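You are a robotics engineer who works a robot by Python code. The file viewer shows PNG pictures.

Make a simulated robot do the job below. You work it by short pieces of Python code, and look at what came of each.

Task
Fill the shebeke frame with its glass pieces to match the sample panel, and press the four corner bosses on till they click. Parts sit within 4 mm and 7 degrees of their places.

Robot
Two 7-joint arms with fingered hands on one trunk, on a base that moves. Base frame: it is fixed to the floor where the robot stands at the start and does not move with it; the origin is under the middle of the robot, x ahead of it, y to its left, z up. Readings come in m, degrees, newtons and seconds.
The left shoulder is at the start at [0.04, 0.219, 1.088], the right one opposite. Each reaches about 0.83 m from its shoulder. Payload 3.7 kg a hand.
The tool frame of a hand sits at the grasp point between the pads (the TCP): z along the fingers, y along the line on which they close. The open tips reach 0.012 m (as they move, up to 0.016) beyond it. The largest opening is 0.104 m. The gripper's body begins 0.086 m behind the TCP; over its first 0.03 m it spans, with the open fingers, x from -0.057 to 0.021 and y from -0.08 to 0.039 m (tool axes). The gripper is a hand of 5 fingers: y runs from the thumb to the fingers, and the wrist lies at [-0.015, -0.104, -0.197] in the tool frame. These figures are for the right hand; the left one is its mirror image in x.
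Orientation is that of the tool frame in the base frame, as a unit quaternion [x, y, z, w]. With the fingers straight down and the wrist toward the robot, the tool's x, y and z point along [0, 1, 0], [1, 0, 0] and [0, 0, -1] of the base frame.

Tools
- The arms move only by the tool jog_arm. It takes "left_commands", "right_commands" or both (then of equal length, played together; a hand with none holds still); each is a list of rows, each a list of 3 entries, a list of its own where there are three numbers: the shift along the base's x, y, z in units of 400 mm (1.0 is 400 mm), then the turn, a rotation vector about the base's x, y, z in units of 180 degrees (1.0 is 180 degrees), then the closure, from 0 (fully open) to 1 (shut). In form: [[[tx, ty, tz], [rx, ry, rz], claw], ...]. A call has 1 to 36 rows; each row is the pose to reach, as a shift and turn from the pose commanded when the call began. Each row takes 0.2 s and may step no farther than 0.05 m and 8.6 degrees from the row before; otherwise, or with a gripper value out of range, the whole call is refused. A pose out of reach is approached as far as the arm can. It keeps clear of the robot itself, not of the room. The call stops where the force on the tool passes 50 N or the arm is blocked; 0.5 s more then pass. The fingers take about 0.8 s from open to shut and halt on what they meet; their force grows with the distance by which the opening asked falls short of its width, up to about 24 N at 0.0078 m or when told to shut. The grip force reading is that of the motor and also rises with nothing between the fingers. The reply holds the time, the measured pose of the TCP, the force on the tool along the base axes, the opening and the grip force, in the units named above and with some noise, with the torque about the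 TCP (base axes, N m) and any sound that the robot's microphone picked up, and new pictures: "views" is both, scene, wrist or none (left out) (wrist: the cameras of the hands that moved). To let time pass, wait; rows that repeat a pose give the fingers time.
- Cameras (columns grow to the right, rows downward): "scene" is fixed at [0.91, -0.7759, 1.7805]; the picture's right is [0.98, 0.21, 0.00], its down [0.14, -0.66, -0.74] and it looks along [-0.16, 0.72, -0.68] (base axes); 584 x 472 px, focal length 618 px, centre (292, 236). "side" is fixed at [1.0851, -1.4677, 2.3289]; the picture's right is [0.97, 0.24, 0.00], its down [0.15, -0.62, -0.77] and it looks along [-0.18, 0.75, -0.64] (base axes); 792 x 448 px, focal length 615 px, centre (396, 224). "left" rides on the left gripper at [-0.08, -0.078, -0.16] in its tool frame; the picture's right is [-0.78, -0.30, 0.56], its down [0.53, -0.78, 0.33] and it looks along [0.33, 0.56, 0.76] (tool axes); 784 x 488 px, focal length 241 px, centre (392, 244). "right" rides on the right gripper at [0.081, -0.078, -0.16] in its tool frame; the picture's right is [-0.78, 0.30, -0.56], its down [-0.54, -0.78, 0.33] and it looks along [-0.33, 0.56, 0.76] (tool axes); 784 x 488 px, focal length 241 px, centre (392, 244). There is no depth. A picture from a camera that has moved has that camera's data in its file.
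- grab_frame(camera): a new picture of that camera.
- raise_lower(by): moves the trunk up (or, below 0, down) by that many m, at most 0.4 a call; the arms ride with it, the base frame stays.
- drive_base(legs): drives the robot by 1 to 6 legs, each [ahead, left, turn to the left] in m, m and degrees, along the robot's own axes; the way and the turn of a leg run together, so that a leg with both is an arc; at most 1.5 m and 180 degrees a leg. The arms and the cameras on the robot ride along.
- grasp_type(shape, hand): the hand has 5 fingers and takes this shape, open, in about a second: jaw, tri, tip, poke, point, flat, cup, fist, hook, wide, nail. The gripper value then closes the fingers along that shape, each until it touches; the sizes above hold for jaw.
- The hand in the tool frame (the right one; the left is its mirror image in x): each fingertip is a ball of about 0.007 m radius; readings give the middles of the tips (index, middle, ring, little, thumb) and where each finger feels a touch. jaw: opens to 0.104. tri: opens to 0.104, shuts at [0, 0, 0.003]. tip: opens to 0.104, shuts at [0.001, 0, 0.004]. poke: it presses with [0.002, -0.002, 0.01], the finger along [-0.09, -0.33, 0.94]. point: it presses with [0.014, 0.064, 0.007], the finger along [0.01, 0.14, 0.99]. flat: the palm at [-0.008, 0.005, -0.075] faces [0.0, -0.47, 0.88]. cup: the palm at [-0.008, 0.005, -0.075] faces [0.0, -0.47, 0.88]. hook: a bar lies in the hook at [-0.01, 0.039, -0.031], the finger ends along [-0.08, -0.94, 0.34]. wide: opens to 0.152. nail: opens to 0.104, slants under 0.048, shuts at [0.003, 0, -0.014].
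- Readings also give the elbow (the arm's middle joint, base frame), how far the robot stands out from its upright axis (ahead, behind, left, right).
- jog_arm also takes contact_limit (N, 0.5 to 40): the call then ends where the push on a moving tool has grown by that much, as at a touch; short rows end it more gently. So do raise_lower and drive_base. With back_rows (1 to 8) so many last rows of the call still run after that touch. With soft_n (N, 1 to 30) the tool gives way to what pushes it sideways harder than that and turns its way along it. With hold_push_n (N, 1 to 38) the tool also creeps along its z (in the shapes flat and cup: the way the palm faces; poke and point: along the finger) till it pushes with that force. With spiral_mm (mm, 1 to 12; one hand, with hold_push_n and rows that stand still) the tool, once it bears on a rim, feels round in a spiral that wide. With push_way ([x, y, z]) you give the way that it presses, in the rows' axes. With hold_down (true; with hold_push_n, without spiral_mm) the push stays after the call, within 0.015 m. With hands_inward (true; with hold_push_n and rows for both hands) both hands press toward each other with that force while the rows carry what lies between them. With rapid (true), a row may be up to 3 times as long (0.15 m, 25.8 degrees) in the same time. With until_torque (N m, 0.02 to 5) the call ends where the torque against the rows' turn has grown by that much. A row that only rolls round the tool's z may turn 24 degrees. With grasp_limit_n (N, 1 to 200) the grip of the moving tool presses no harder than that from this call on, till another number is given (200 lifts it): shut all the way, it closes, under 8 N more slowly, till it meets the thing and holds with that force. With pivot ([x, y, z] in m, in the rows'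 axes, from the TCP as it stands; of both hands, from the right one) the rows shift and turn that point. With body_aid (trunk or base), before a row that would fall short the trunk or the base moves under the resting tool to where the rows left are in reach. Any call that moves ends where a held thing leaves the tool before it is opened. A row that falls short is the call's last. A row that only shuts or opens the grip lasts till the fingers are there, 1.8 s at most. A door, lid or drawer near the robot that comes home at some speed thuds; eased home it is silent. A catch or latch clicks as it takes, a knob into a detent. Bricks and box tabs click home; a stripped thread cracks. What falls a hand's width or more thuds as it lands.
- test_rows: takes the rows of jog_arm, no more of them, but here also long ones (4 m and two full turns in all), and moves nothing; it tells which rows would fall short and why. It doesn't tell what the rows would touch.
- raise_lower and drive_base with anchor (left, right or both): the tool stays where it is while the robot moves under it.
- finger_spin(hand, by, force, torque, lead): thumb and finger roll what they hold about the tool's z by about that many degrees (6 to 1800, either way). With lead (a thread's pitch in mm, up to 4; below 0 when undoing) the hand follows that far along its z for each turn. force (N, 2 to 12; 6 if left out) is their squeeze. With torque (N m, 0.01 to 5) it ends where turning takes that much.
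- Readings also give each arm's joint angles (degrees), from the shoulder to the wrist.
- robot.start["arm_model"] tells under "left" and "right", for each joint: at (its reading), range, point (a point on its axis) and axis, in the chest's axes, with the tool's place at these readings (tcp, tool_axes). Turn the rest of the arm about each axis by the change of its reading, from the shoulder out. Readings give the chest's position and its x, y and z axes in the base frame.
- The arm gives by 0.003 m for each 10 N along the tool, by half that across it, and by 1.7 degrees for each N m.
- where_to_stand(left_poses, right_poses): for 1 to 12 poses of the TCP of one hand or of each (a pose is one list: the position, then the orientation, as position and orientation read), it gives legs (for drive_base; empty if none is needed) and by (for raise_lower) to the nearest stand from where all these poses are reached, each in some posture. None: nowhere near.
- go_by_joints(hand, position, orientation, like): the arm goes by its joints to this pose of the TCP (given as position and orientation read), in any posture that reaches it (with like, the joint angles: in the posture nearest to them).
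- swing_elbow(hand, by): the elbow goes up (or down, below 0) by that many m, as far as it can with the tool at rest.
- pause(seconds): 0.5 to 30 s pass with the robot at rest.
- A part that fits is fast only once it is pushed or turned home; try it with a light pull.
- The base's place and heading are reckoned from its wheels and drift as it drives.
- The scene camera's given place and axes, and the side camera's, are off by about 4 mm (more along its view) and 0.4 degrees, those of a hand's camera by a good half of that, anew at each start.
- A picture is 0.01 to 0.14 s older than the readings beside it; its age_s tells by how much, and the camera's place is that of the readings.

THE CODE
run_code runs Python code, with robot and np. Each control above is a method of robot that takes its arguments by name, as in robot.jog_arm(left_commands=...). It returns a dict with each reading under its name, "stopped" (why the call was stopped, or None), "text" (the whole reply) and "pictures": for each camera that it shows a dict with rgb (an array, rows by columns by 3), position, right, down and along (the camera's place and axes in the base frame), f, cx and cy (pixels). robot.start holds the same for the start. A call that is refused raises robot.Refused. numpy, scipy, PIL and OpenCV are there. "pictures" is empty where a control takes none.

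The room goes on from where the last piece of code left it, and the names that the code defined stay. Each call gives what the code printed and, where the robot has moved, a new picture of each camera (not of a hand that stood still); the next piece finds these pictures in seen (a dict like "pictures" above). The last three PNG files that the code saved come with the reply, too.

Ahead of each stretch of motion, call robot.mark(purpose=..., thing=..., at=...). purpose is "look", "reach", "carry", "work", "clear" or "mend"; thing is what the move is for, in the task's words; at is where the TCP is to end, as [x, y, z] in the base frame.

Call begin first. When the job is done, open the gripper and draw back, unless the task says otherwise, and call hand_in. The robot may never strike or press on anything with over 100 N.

Request:
begin()

```text
The code runs in /workdir/runs/start0.
time: 0.0
left_position: [0.3903, 0.3191, 1.0517]
left_orientation: [0.708, 0.707, -0.001, -0.001]
left_ft_force: [-0.2, 0.5, 0.2]
left_ft_torque: [0.03, 0.01, 0.03]
left_opening: 0.1037
left_gripper_force: 0.1
left_shape: jaw
left_fingertips: [[-0.006, 0.0583, 0.0024], [0.012, 0.0592, 0.004], [0.0282, 0.0609, -0.0003], [0.0438, 0.0572, -0.0191], [0.0001, -0.0591, 0.0017]]
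left_joint angles: [62.9, 68.7, -20.9, 126.5, 78.2, -106.4, 43.3]
left_elbow: [0.1588, 0.5122, 1.0461]
right_position: [0.4269, -0.0129, 1.1123]
right_orientation: [0.707, 0.707, 0.0, 0.0]
right_ft_force: [-0.3, -0.1, 0.4]
right_ft_torque: [0.03, 0.02, -0.02]
right_opening: 0.1038
right_gripper_force: 0.0
right_shape: jaw
right_fingertips: [[0.0058, 0.0572, 0.0035], [-0.011, 0.0583, 0.0042], [-0.0284, 0.0592, 0.0], [-0.0431, 0.0572, -0.0194], [-0.0002, -0.0584, 0.0017]]
right_joint angles: [112.8, 20.0, -73.3, 105.9, -99.9, 104.7, -97.3]
right_elbow: [0.32, -0.3084, 1.2131]
trunk travel left (down, up): [-0.325, 0.146]
robot x, y, heading: [0.0006, -0.0009, 0.0]
stands out: [0.502, 0.387, 0.591, 0.372]
chest position: [0.0017, 0.0027, 1.0948]
chest axes: [[1.0, 0.0, -0.0013], [0.0, 1.0, -0.0015], [0.0013, 0.0015, 1.0]]
at 0 s; pictures: scene, right, left, side
```

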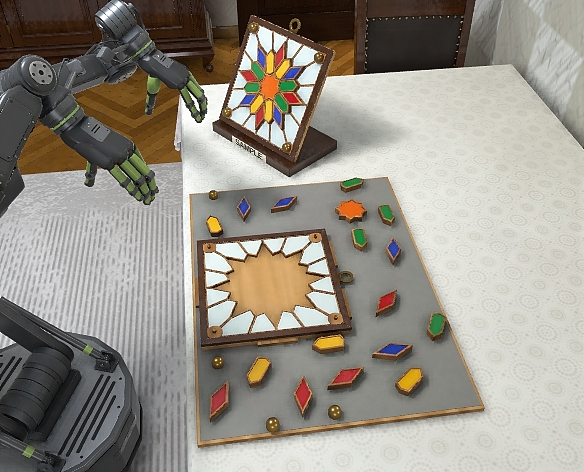

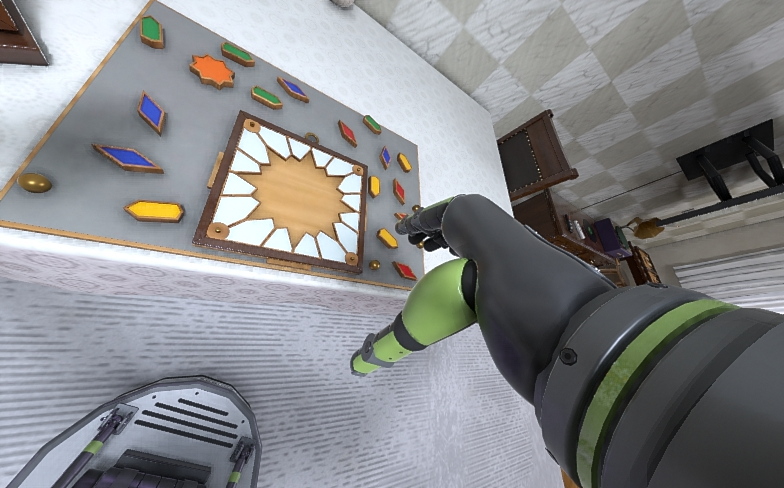

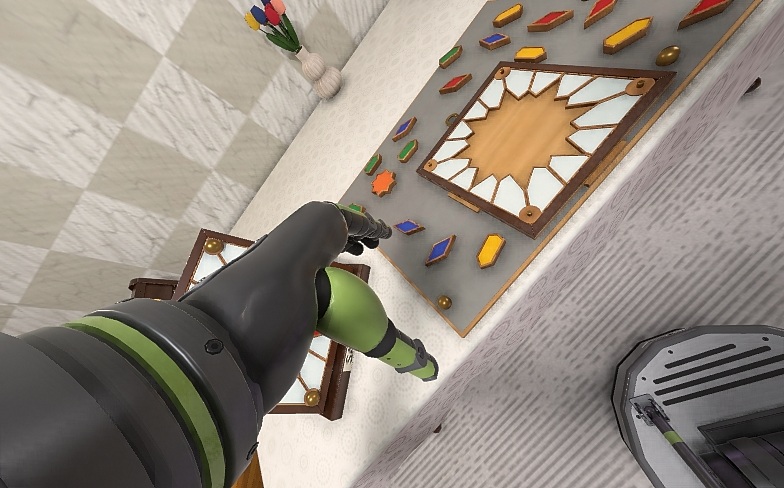

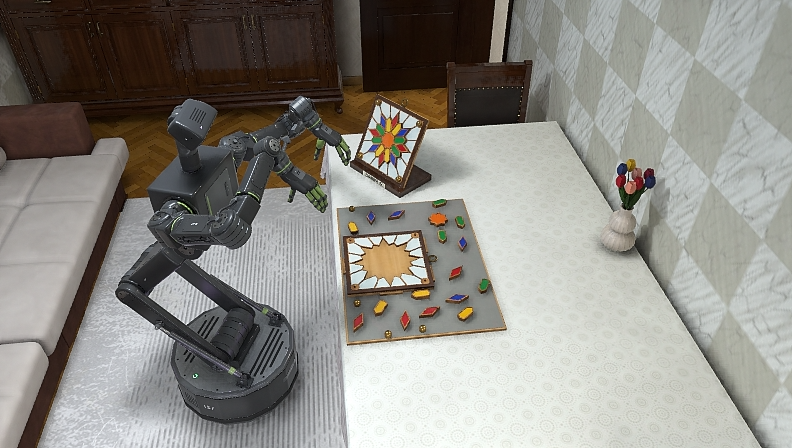

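```python
import numpy as np, cv2, json
from PIL import Image
S=robot.start
print(S.keys())
for k,p in S['pictures'].items():
    print(k,{a:(b if a!='rgb' else b.shape) for a,b in p.items()})
def crop(img,x0,y0,x1,y1,s,name):
    im=Image.fromarray(img[y0:y1,x0:x1]).resize(((x1-x0)*s,(y1-y0)*s),Image.BICUBIC); im.save(name)
P0=S['pictures']
crop(P0['scene']['rgb'],200,5,350,180,6,'a.png')
crop(P0['scene']['rgb'],180,165,500,455,4,'b.png')
crop(P0['right']['rgb'],0,0,440,300,3,'c.png')
print(S['arm_model'])
```

```text
dict_keys(['stopped', 'text', 'time', 'left_position', 'left_orientation', 'left_ft_force', 'left_ft_torque', 'left_opening', 'left_gripper_force', 'left_shape', 'left_fingertips', 'left_joint angles', 'left_elbow', 'right_position', 'right_orientation', 'right_ft_force', 'right_ft_torque', 'right_opening', 'right_gripper_force', 'right_shape', 'right_fingertips', 'right_joint angles', 'right_elbow', 'trunk travel left (down, up)', 'robot x, y, heading', 'stands out', 'chest position', 'chest axes', 'pictures', 'arm_model'])
scene {'position': array([ 0.91  , -0.7759,  1.7805]), 'right': array([0.9771, 0.2129, 0.    ]), 'down': array([ 0.1442, -0.662 , -0.7355]), 'along': array([-0.1566,  0.7186, -0.6775]), 'f': 618.3, 'cx': 292.0, 'cy': 236.0, 'age_s': 0.105, 'rgb': (472, 584, 3)}
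right {'position': array([0.3488, 0.0672, 1.271 ]), 'right': array([ 0.2969, -0.7757,  0.5568]), 'down': array([-0.7773, -0.5351, -0.331 ]), 'along': array([ 0.5548, -0.3345, -0.7618]), 'f': 241.1, 'cx': 392.0, 'cy': 244.0, 'age_s': 0.107, 'rgb': (488, 784, 3)}
left {'position': array([0.3115, 0.2393, 1.2111]), 'right': array([-0.2957, -0.7767, -0.5562]), 'down': array([-0.7775,  0.5339, -0.3322]), 'along': array([ 0.555 ,  0.3342, -0.7618]), 'f': 241.1, 'cx': 392.0, 'cy': 244.0, 'age_s': 0.103, 'rgb': (488, 784, 3)}
side {'position': array([ 1.0851, -1.4677,  2.3289]), 'right': array([0.9711, 0.2387, 0.    ]), 'down': array([ 0.1527, -0.6213, -0.7686]), 'along': array([-0.1835,  0.7463, -0.6398]), 'f': 615.4, 'cx': 396.0, 'cy': 224.0, 'age_s': 0.118, 'rgb': (448, 792, 3)}
{'left': {'at': [62.93, 68.73, -20.89, 126.55, 78.16, -106.42, 43.33], 'range': [[-66.0, 170.0], [-23.0, 147.0], [-147.0, 147.0], [2.0, 144.0], [-164.0, 164.0], [-115.0, 115.0], [-172.0, 172.0]], 'point': [[0.0386, 0.149, -0.0071], [0.0386, 0.2176, -0.007], [0.0694, 0.3063, -0.0226], [0.1555, 0.5106, -0.0452], [0.2055, 0.4622, 0.0207], [0.2823, 0.3309, 0.1491], [0.3155, 0.3309, 0.1052]], 'axis': [[0.0, -1.0, -0.0015], [0.4539, -0.0013, 0.8911], [-0.3232, -0.9321, 0.1633], [0.6139, -0.3378, -0.7134], [-0.3861, 0.6598, -0.6447], [-0.5479, -0.7263, -0.4152], [-0.6028, -0.0015, 0.7979]], 'slides': [False, False, False, False, False, False, False], 'tcp': [0.387, 0.3162, -0.0481], 'tool_axes': [[0.0005, 1.0, 0.0022], [1.0, -0.0005, 0.0012], [0.0012, 0.0022, -1.0]]}, 'right': {'at': [112.85, 19.98, -73.26, 105.88, -99.9, 104.71, -97.33], 'range': [[-66.0, 170.0], [-23.0, 147.0], [-147.0, 147.0], [2.0, 144.0], [-164.0, 164.0], [-115.0, 115.0], [-172.0, 172.0]], 'point': [[0.0386, -0.1522, -0.0076], [0.0386, -0.2207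, -0.0077], [0.121, -0.2533, 0.0271], [0.3169, -0.3113, 0.1161], [0.3295, -0.2231, 0.1515], [0.3186, -0.0322, 0.207], [0.3517, -0.0321, 0.1631]], 'axis': [[0.0, -1.0, -0.0015], [0.3895, 0.0014, -0.921], [0.8656, -0.3422, 0.3655], [-0.4636, -0.2719, 0.8433], [-0.0548, 0.9587, 0.279], [-0.7914, 0.1286, -0.5976], [0.6028, 0.0018, -0.7979]], 'slides': [False, False, False, False, False, False, False], 'tcp': [0.4233, -0.0168, 0.0099], 'tool_axes': [[-0.0002, 1.0, 0.0021], [1.0, 0.0002, 0.0012], [0.0012, 0.0021, -1.0]]}}
at 0 s; pictures: a.png, b.png, c.png
```

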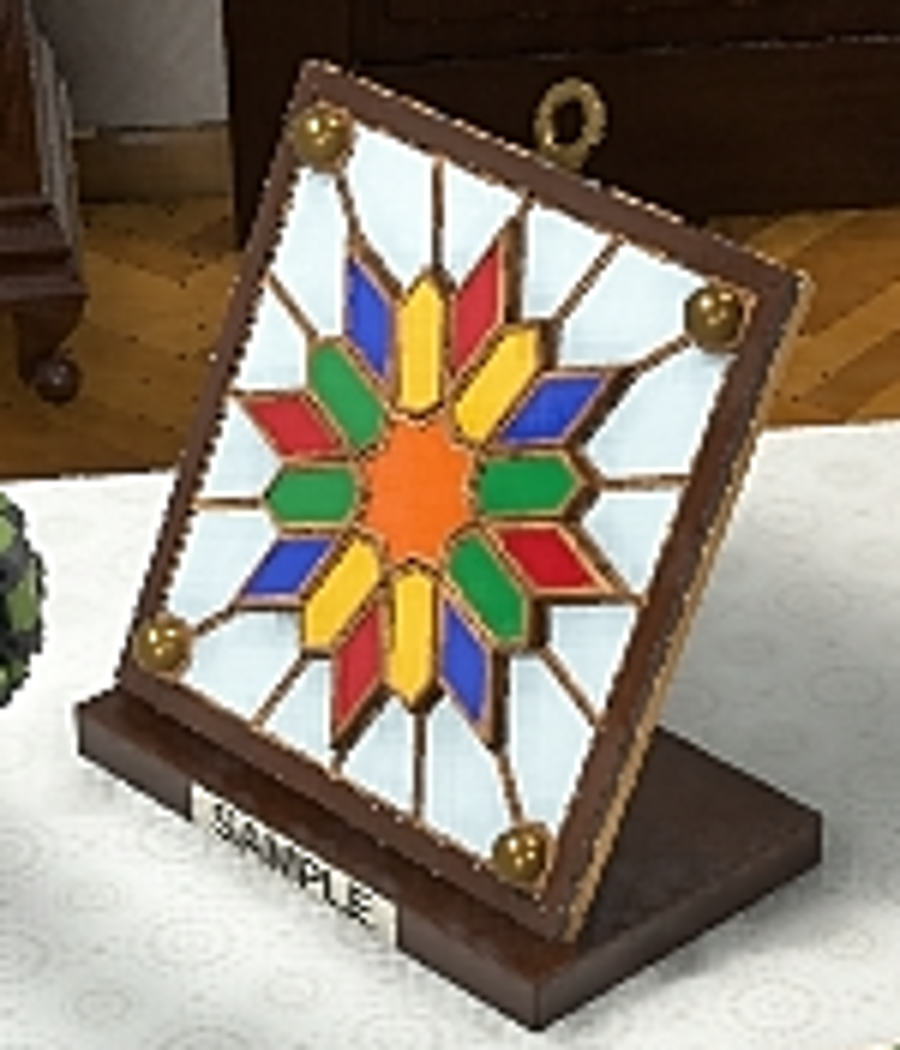

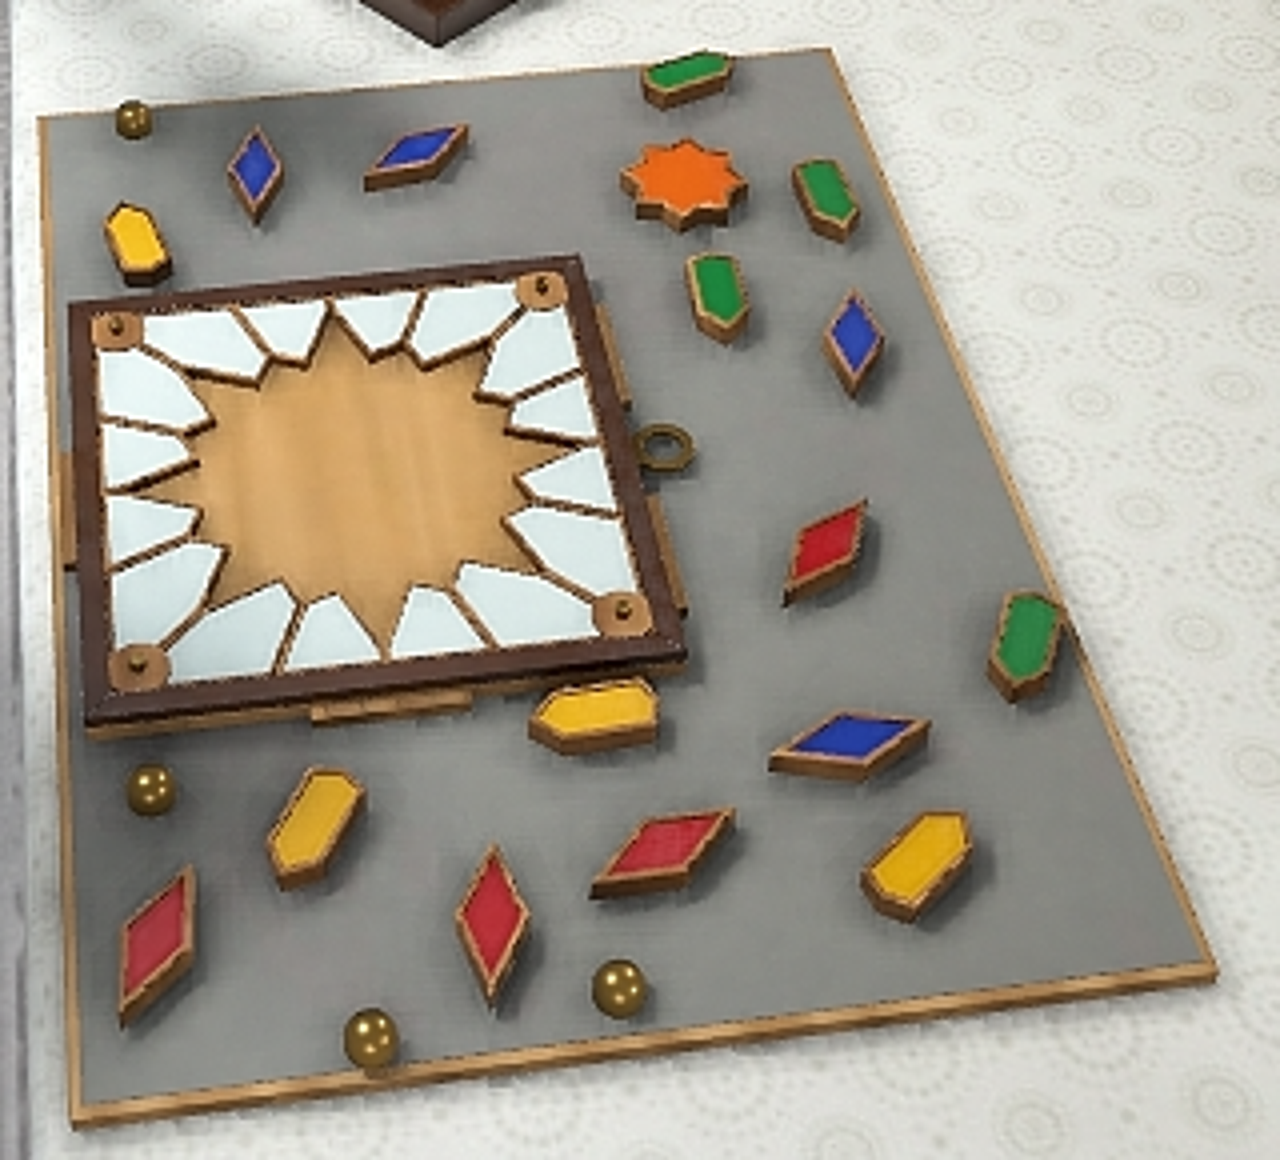

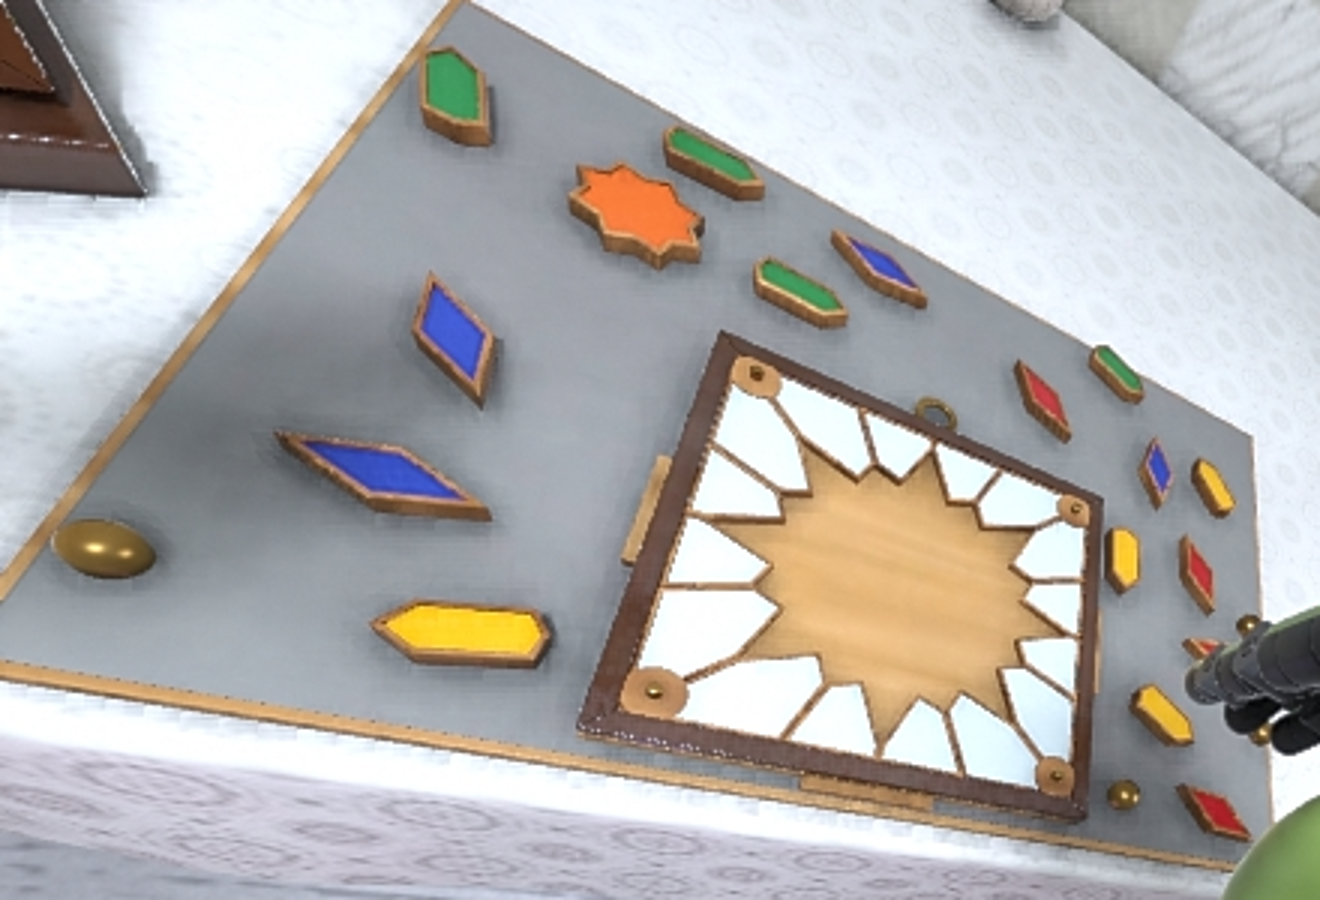

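```python
def avg(cam,n=8):
    ims=[];p=None
    for i in range(n):
        r=robot.grab_frame(camera=cam)
        p=r['pictures'][cam]; ims.append(p['rgb'].astype(np.float32))
    p=dict(p); p['rgb']=np.clip(np.mean(ims,0)+.5,0,255).astype(np.uint8); p['std']=np.std(ims,0).mean()
    return p,r
A0={}
for c in ['scene','side','left','right']:
    A0[c],r=avg(c,6); print(c,A0[c]['std'],A0[c]['position'],A0[c]['right'],A0[c]['down'],A0[c]['along'])
print(r['text'])
def ray(p,u,v):
    d=p['right']*(u-p['cx'])/p['f']+p['down']*(v-p['cy'])/p['f']+p['along']
    return d/np.linalg.norm(d)
def proj(p,X):
    X=np.atleast_2d(X)-p['position']
    z=X@p['along']
    return np.stack([p['cx']+p['f']*(X@p['right'])/z,p['cy']+p['f']*(X@p['down'])/z],-1)
def tri(obs):
    A=np.zeros((3,3));b=np.zeros(3)
    for p,u,v in obs:
        d=ray(p,u,v);M=np.eye(3)-np.outer(d,d);A+=M;b+=M@p['position']
    X=np.linalg.solve(A,b)
    return X,[np.round(proj(p,X)[0]-[u,v],1) for p,u,v in obs]
sc,rt,lf,sd=A0['scene'],A0['right'],A0['left'],A0['side']
print(tri([(sc,180+118/4,165+328/4),(rt,653/3,691/3),(lf,529,213)]))
print(tri([(sc,180+542/4,165+287/4),(rt,756/3,374/3),(lf,431,165)]))
print(tri([(sc,180+623/4,165+610/4),(rt,1076/3,509/3),(lf,503,72)]))
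print(tri([(sc,180+138/4,165+665/4),(rt,1056/3,776/3),(lf,641,85)]))
crop(lf['rgb'],330,0,784,350,3,'a.png')
crop(sd['rgb'],325,185,520,350,6,'b.png')
```

```text
scene 0.65995723 [ 0.91   -0.7759  1.7805] [0.9771 0.2129 0.    ] [ 0.1442 -0.662  -0.7355] [-0.1566  0.7186 -0.6775]
side 0.6610323 [ 1.0851 -1.4677  2.3289] [0.9711 0.2387 0.    ] [ 0.1527 -0.6213 -0.7686] [-0.1835  0.7463 -0.6398]
left 4.4624934 [0.3115 0.2393 1.2111] [-0.2957 -0.7767 -0.5562] [-0.7775  0.5339 -0.3322] [ 0.555   0.3342 -0.7618]
right 6.27078 [0.3488 0.0672 1.271 ] [ 0.2969 -0.7757  0.5568] [-0.7773 -0.5351 -0.331 ] [ 0.5548 -0.3345 -0.7618]
taken
(array([0.50548675, 0.17300785, 0.80804999]), [array([-2.6,  1.7]), array([-0.6, -1.3]), array([-2.9, -1.1])])
(array([0.73616443, 0.26078804, 0.80449598]), [array([-1.6,  2.1]), array([-0.6, -0. ]), array([-2.4, -1.1])])
(array([0.82147278, 0.03021946, 0.80783639]), [array([-1.7,  1.9]), array([-0.8, -0.3]), array([-1.7, -1.4])])
(array([ 0.59082047, -0.05597433,  0.80929516]), [array([-2.5,  1.5]), array([-1. , -0.7]), array([-2.7, -1.5])])
at 0 s; pictures: a.png, b.png
```

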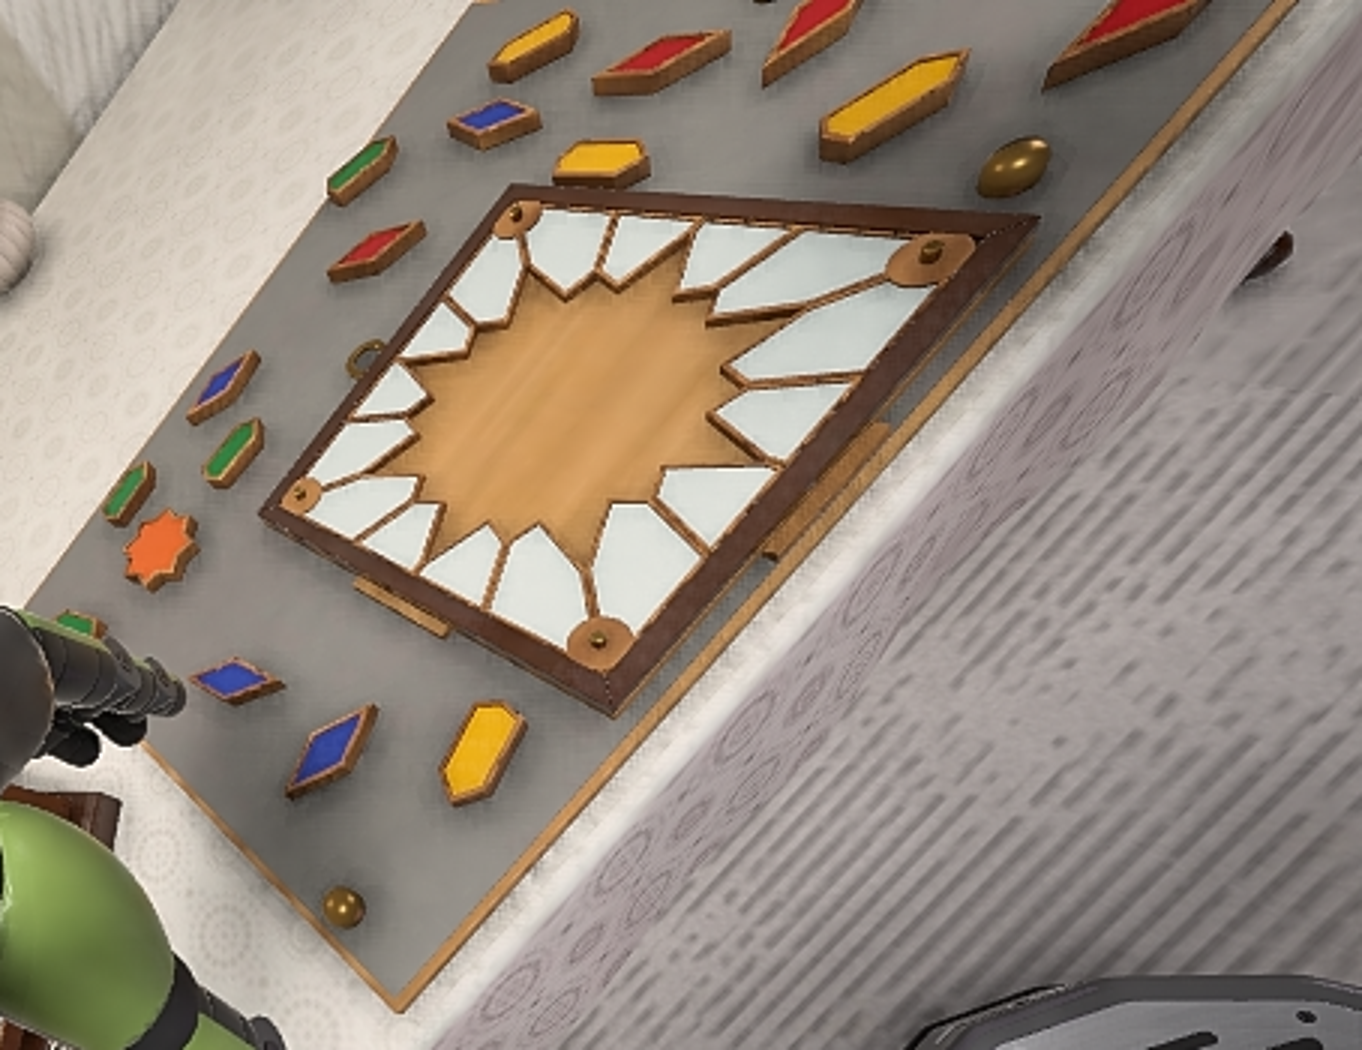

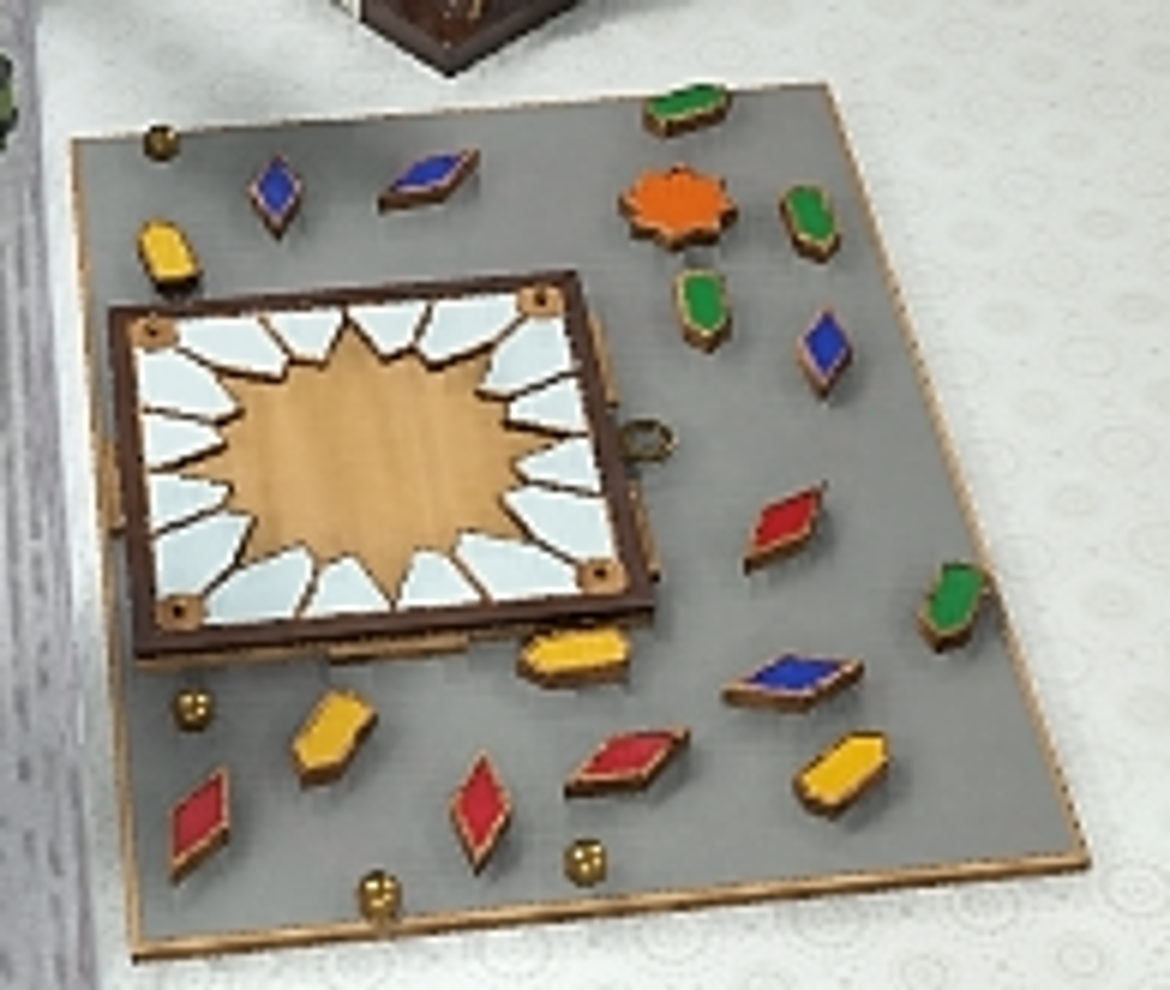

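```python
def ortho(p,z,x0,x1,y0,y1,res=0.0005,interp=cv2.INTER_CUBIC):
    # image: up=+x, right=-y
    H=int(round((x1-x0)/res));W=int(round((y1-y0)/res))
    xs=x1-(np.arange(H)+.5)*res; ys=y1-(np.arange(W)+.5)*res
    X,Y=np.meshgrid(xs,ys,indexing='ij')
    Pw=np.stack([X,Y,np.full_like(X,z)],-1).reshape(-1,3)
    uv=proj(p,Pw).reshape(H,W,2).astype(np.float32)-0.5
    beh=((Pw-p['position'])@p['along']).reshape(H,W)<0.01
    uv[beh]=-10
    return cv2.remap(p['rgb'],uv[...,0],uv[...,1],interp)
box=(0.40,1.10,-0.27,0.48)
for c,n in [('scene','a'),('right','b'),('left','c')]:
    Image.fromarray(ortho(A0[c],0.80,*box,res=0.0006)).save(n+'.png')
```

```text
at 0 s; pictures: a.png, b.png, c.png
```

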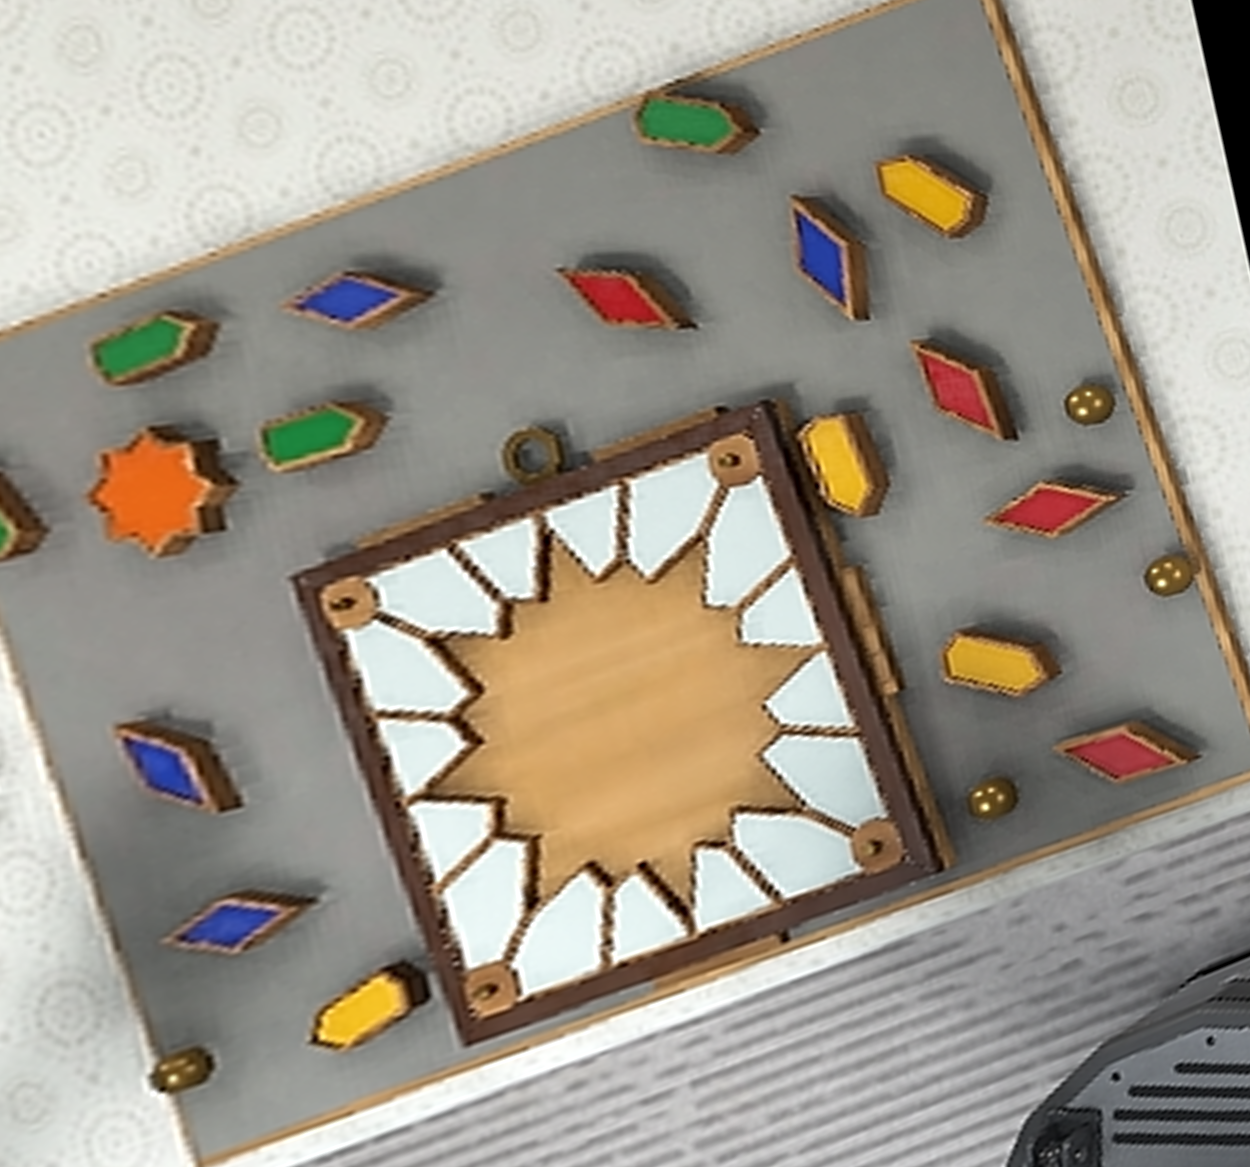

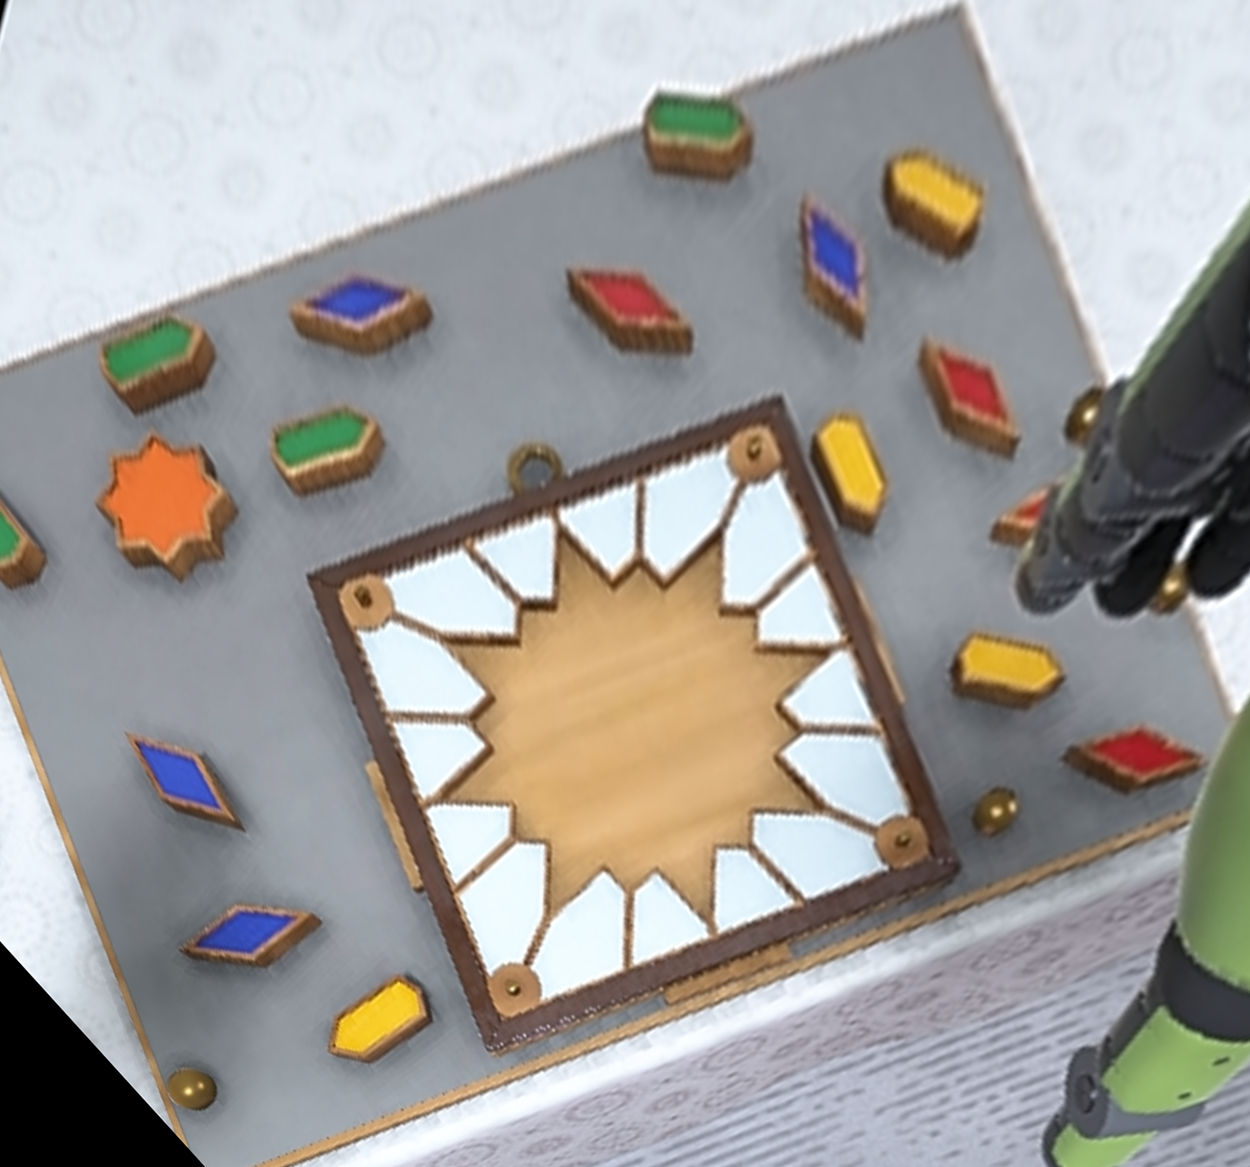

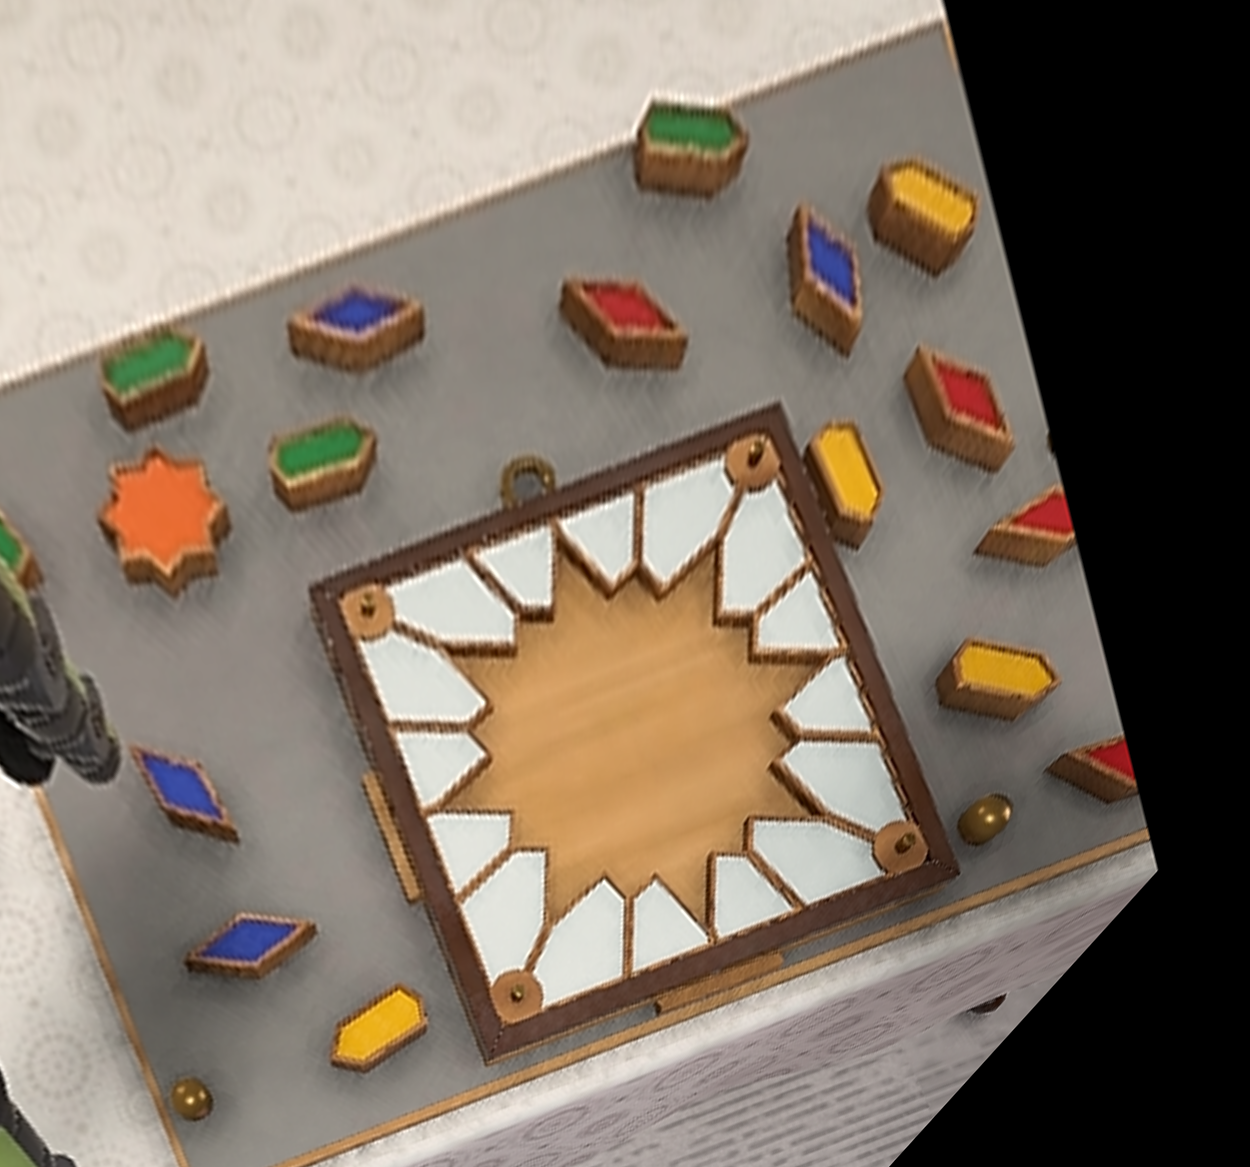

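```python
from scipy.optimize import least_squares
from scipy.spatial.transform import Rotation as Rot
from scipy import ndimage as ndi
init={'G1':(-5,530),'G2':(152,350),'G3':(322,440),'G4':(694,115),'O':(160,500),'B1':(355,298),'B2':(835,255),'B3':(178,775),'B4':(245,932),
'R1':(625,297),'R2':(965,388),'R3':(1055,510),'R4':(1135,750),'Y1':(935,190),'Y2':(850,465),'Y3':(1008,662),'Y4':(380,1015)}
init={k:np.array([1.10-v[1]*.0006,0.48-v[0]*.0006]) for k,v in init.items()}
def cmask(im,c):
    hsv=cv2.cvtColor(im,cv2.COLOR_RGB2HSV).astype(int);h,s,v=hsv[...,0],hsv[...,1],hsv[...,2]
    if c=='G': return (h>50)&(h<85)&(s>100)&(v>50)
    if c=='B': return (h>105)&(h<128)&(s>100)&(v>70)
    if c=='R': return ((h>170)|(h<2))&(s>135)&(v>90)
    if c=='Y': return (h>=19)&(h<30)&(s>165)&(v>160)
    if c=='O': return (h>=6)&(h<14)&(s>175)&(v>190)
def blob(p,c,xy,z,r=0.05,res=0.0004):
    im=ortho(p,z,xy[0]-r,xy[0]+r,xy[1]-r,xy[1]+r,res,cv2.INTER_LINEAR)
    m=cmask(im,c); m=ndi.binary_opening(m,iterations=2)
    lab,n=ndi.label(m)
    if n==0: return None
    sz=ndi.sum(m,lab,range(1,n+1)); i=np.argmax(sz)+1
    mm=ndi.binary_fill_holes(lab==i); rr,cc=np.nonzero(mm)
    pts=np.stack([xy[0]+r-(rr+.5)*res,xy[1]+r-(cc+.5)*res],-1)
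    c0=pts.mean(0); w,V=np.linalg.eigh(np.cov(pts.T))
    return dict(c=c0,area=len(pts)*res*res*1e6,ang=np.degrees(np.arctan2(V[1,1],V[0,1]))%180,sd=np.sqrt(w)*1000,pts=pts)
obs=[]
for k,xy in init.items():
    for cn in ['scene','side','left','right']:
        b=blob(A0[cn],k[0],xy,0.80)
        if b is None: continue
        print(k,cn,np.round(b['c'],4),round(b['area']),round(b['ang'],1),np.round(b['sd'],1))
        if (k,cn) in [('G1','left'),('R3','left'),('R4','left'),('R3','right')]: continue
        obs.append((k,cn,proj(A0[cn],[*b['c'],0.80])[0]))
```

```text
G1 scene [0.7905 0.4967] 918 37.0 [ 5.6 13.2]
G1 side [0.7841 0.4947] 795 39.0 [ 5.2 12.5]
G1 left [0.7808 0.4838] 372 36.5 [ 2.7 11.4]
G1 right [0.7874 0.4903] 954 39.3 [ 5.9 13.2]
G2 scene [0.8915 0.3969] 911 113.1 [ 5.5 13.2]
G2 side [0.8857 0.3963] 831 114.5 [ 5.4 12.4]
G2 left [0.8815 0.3909] 621 113.7 [ 4.1 12.2]
G2 right [0.8891 0.3926] 710 114.4 [ 4.4 13.3]
G3 scene [0.8386 0.2953] 950 107.4 [ 5.7 13.5]
G3 side [0.8342 0.2938] 852 106.2 [ 5.5 12.4]
G3 left [0.8298 0.2885] 669 107.5 [ 4.3 12.7]
G3 right [0.8364 0.2885] 795 107.6 [ 4.7 13.8]
G4 scene [1.0263 0.0694] 983 82.0 [ 5.8 13.7]
G4 side [1.0223 0.071 ] 974 84.3 [ 5.9 13.3]
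G4 left [1.0225 0.0656] 577 81.9 [ 3.8 12.4]
G4 right [1.0284 0.0626] 526 81.5 [ 3.5 12.2]
O scene [0.8045 0.3895] 2564 176.2 [14.3 14.5]
O side [0.799  0.3869] 2368 7.5 [13.6 14. ]
O left [0.7935 0.3828] 2480 103.5 [13.8 14.5]
O right [0.8019 0.3844] 2516 119.8 [14.  14.5]
B1 scene [0.92   0.2715] 712 96.7 [ 5.  11.6]
B1 side [0.9152 0.2716] 683 96.5 [ 5. 11.]
B1 left [0.9124 0.2662] 428 97.0 [4.1 8.4]
B1 right [0.9198 0.2657] 602 98.0 [ 4.8 10.1]
B2 scene [ 0.9454 -0.0127] 734 25.5 [ 5.1 11.9]
B2 side [ 0.9421 -0.0126] 632 26.1 [ 5.  10.2]
B2 left [ 0.9418 -0.0186] 549 32.0 [ 4.4 10.1]
B2 right [ 0.9477 -0.0207] 639 30.5 [ 4.9 10.7]
B3 scene [0.6381 0.3822] 696 48.5 [ 5.1 11.1]
B3 side [0.6336 0.379 ] 584 52.0 [ 4.7 10.1]
B3 left [0.6281 0.3714] 685 52.5 [ 4.9 11.5]
B3 right [0.6343 0.3728] 817 52.1 [ 5.3 12.7]
B4 scene [0.5447 0.3423] 705 104.9 [ 4.9 11.8]
B4 side [0.5401 0.3381] 581 106.7 [ 4.5 10.5]
B4 left [0.5355 0.3309] 694 106.3 [ 4.9 11.6]
B4 right [0.5407 0.333 ] 783 105.9 [ 5.2 12.4]
R1 scene [0.9205 0.11  ] 610 63.2 [ 4.6 10.8]
R1 side [0.9166 0.1114] 483 63.2 [4.1 9.5]
R1 left [0.9149 0.1043] 253 70.4 [3.  6.9]
R1 right [0.9218 0.1031] 502 64.5 [4.5 9.1]
R2 scene [ 0.8655 -0.0938] 634 42.9 [ 4.7 11. ]
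R2 side [ 0.8639 -0.0929] 478 44.4 [4.1 9.4]
R2 left [ 0.8625 -0.1006] 346 50.6 [3.7 7.7]
R2 right [ 0.868 -0.104] 414 46.0 [4.4 7.5]
R3 scene [ 0.7941 -0.1489] 644 100.1 [ 4.7 11.2]
R3 side [ 0.7921 -0.1496] 492 101.2 [4.  9.8]
R3 left [ 0.7912 -0.1515] 310 93.1 [4.1 6.7]
R4 scene [ 0.6466 -0.1919] 684 82.8 [ 4.9 11.5]
R4 side [ 0.6449 -0.1939] 546 81.5 [4.5 9.7]
R4 left [ 0.6455 -0.1907] 224 62.0 [3.7 5.7]
R4 right [ 0.6484 -0.2034] 538 81.4 [4.5 9.7]
Y1 scene [ 0.9839 -0.0747] 1193 58.0 [ 6.5 14.7]
Y1 side [ 0.9811 -0.0751] 1177 58.6 [ 6.8 14. ]
Y1 left [ 0.9806 -0.0801] 892 57.4 [ 5.3 13.6]
Y1 right [ 0.9855 -0.0824] 740 58.1 [ 4.9 12.6]
Y2 scene [ 0.8214 -0.023 ] 1139 24.1 [ 6.4 14.5]
Y2 side [ 0.8187 -0.0241] 1095 24.0 [ 6.8 13. ]
Y2 left [ 0.8178 -0.0294] 1054 23.2 [ 6.  14.3]
Y2 right [ 0.8229 -0.0315] 954 23.5 [ 5.8 13.2]
Y3 scene [ 0.7013 -0.1149] 1086 76.6 [ 6.2 14.2]
Y3 side [ 0.699  -0.1155] 994 79.1 [ 6.  13.3]
Y3 left [ 0.6977 -0.1223] 1019 77.1 [ 5.8 14.2]
Y3 right [ 0.702  -0.1249] 988 79.5 [ 5.7 14.1]
Y4 scene [0.4925 0.2638] 1108 124.0 [ 6.6 13.5]
Y4 side [0.4882 0.2606] 784 125.5 [ 5.3 12.3]
Y4 left [0.4844 0.2525] 1142 124.2 [ 6.4 14.5]
Y4 right [0.4889 0.2537] 1236 124.5 [ 6.6 15. ]
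at 0 s; pictures: none, as the robot has not moved
```

```python
crop(sd['rgb'],90,80,400,448,3,'a.png')
crop(lf['rgb'],300,0,784,488,2,'b.png')
Image.fromarray(ortho(sd,0.0,-0.7,1.2,-1.0,1.0,0.002)).save('c.png')
```

```text
at 0 s; pictures: a.png, b.png, c.png
```

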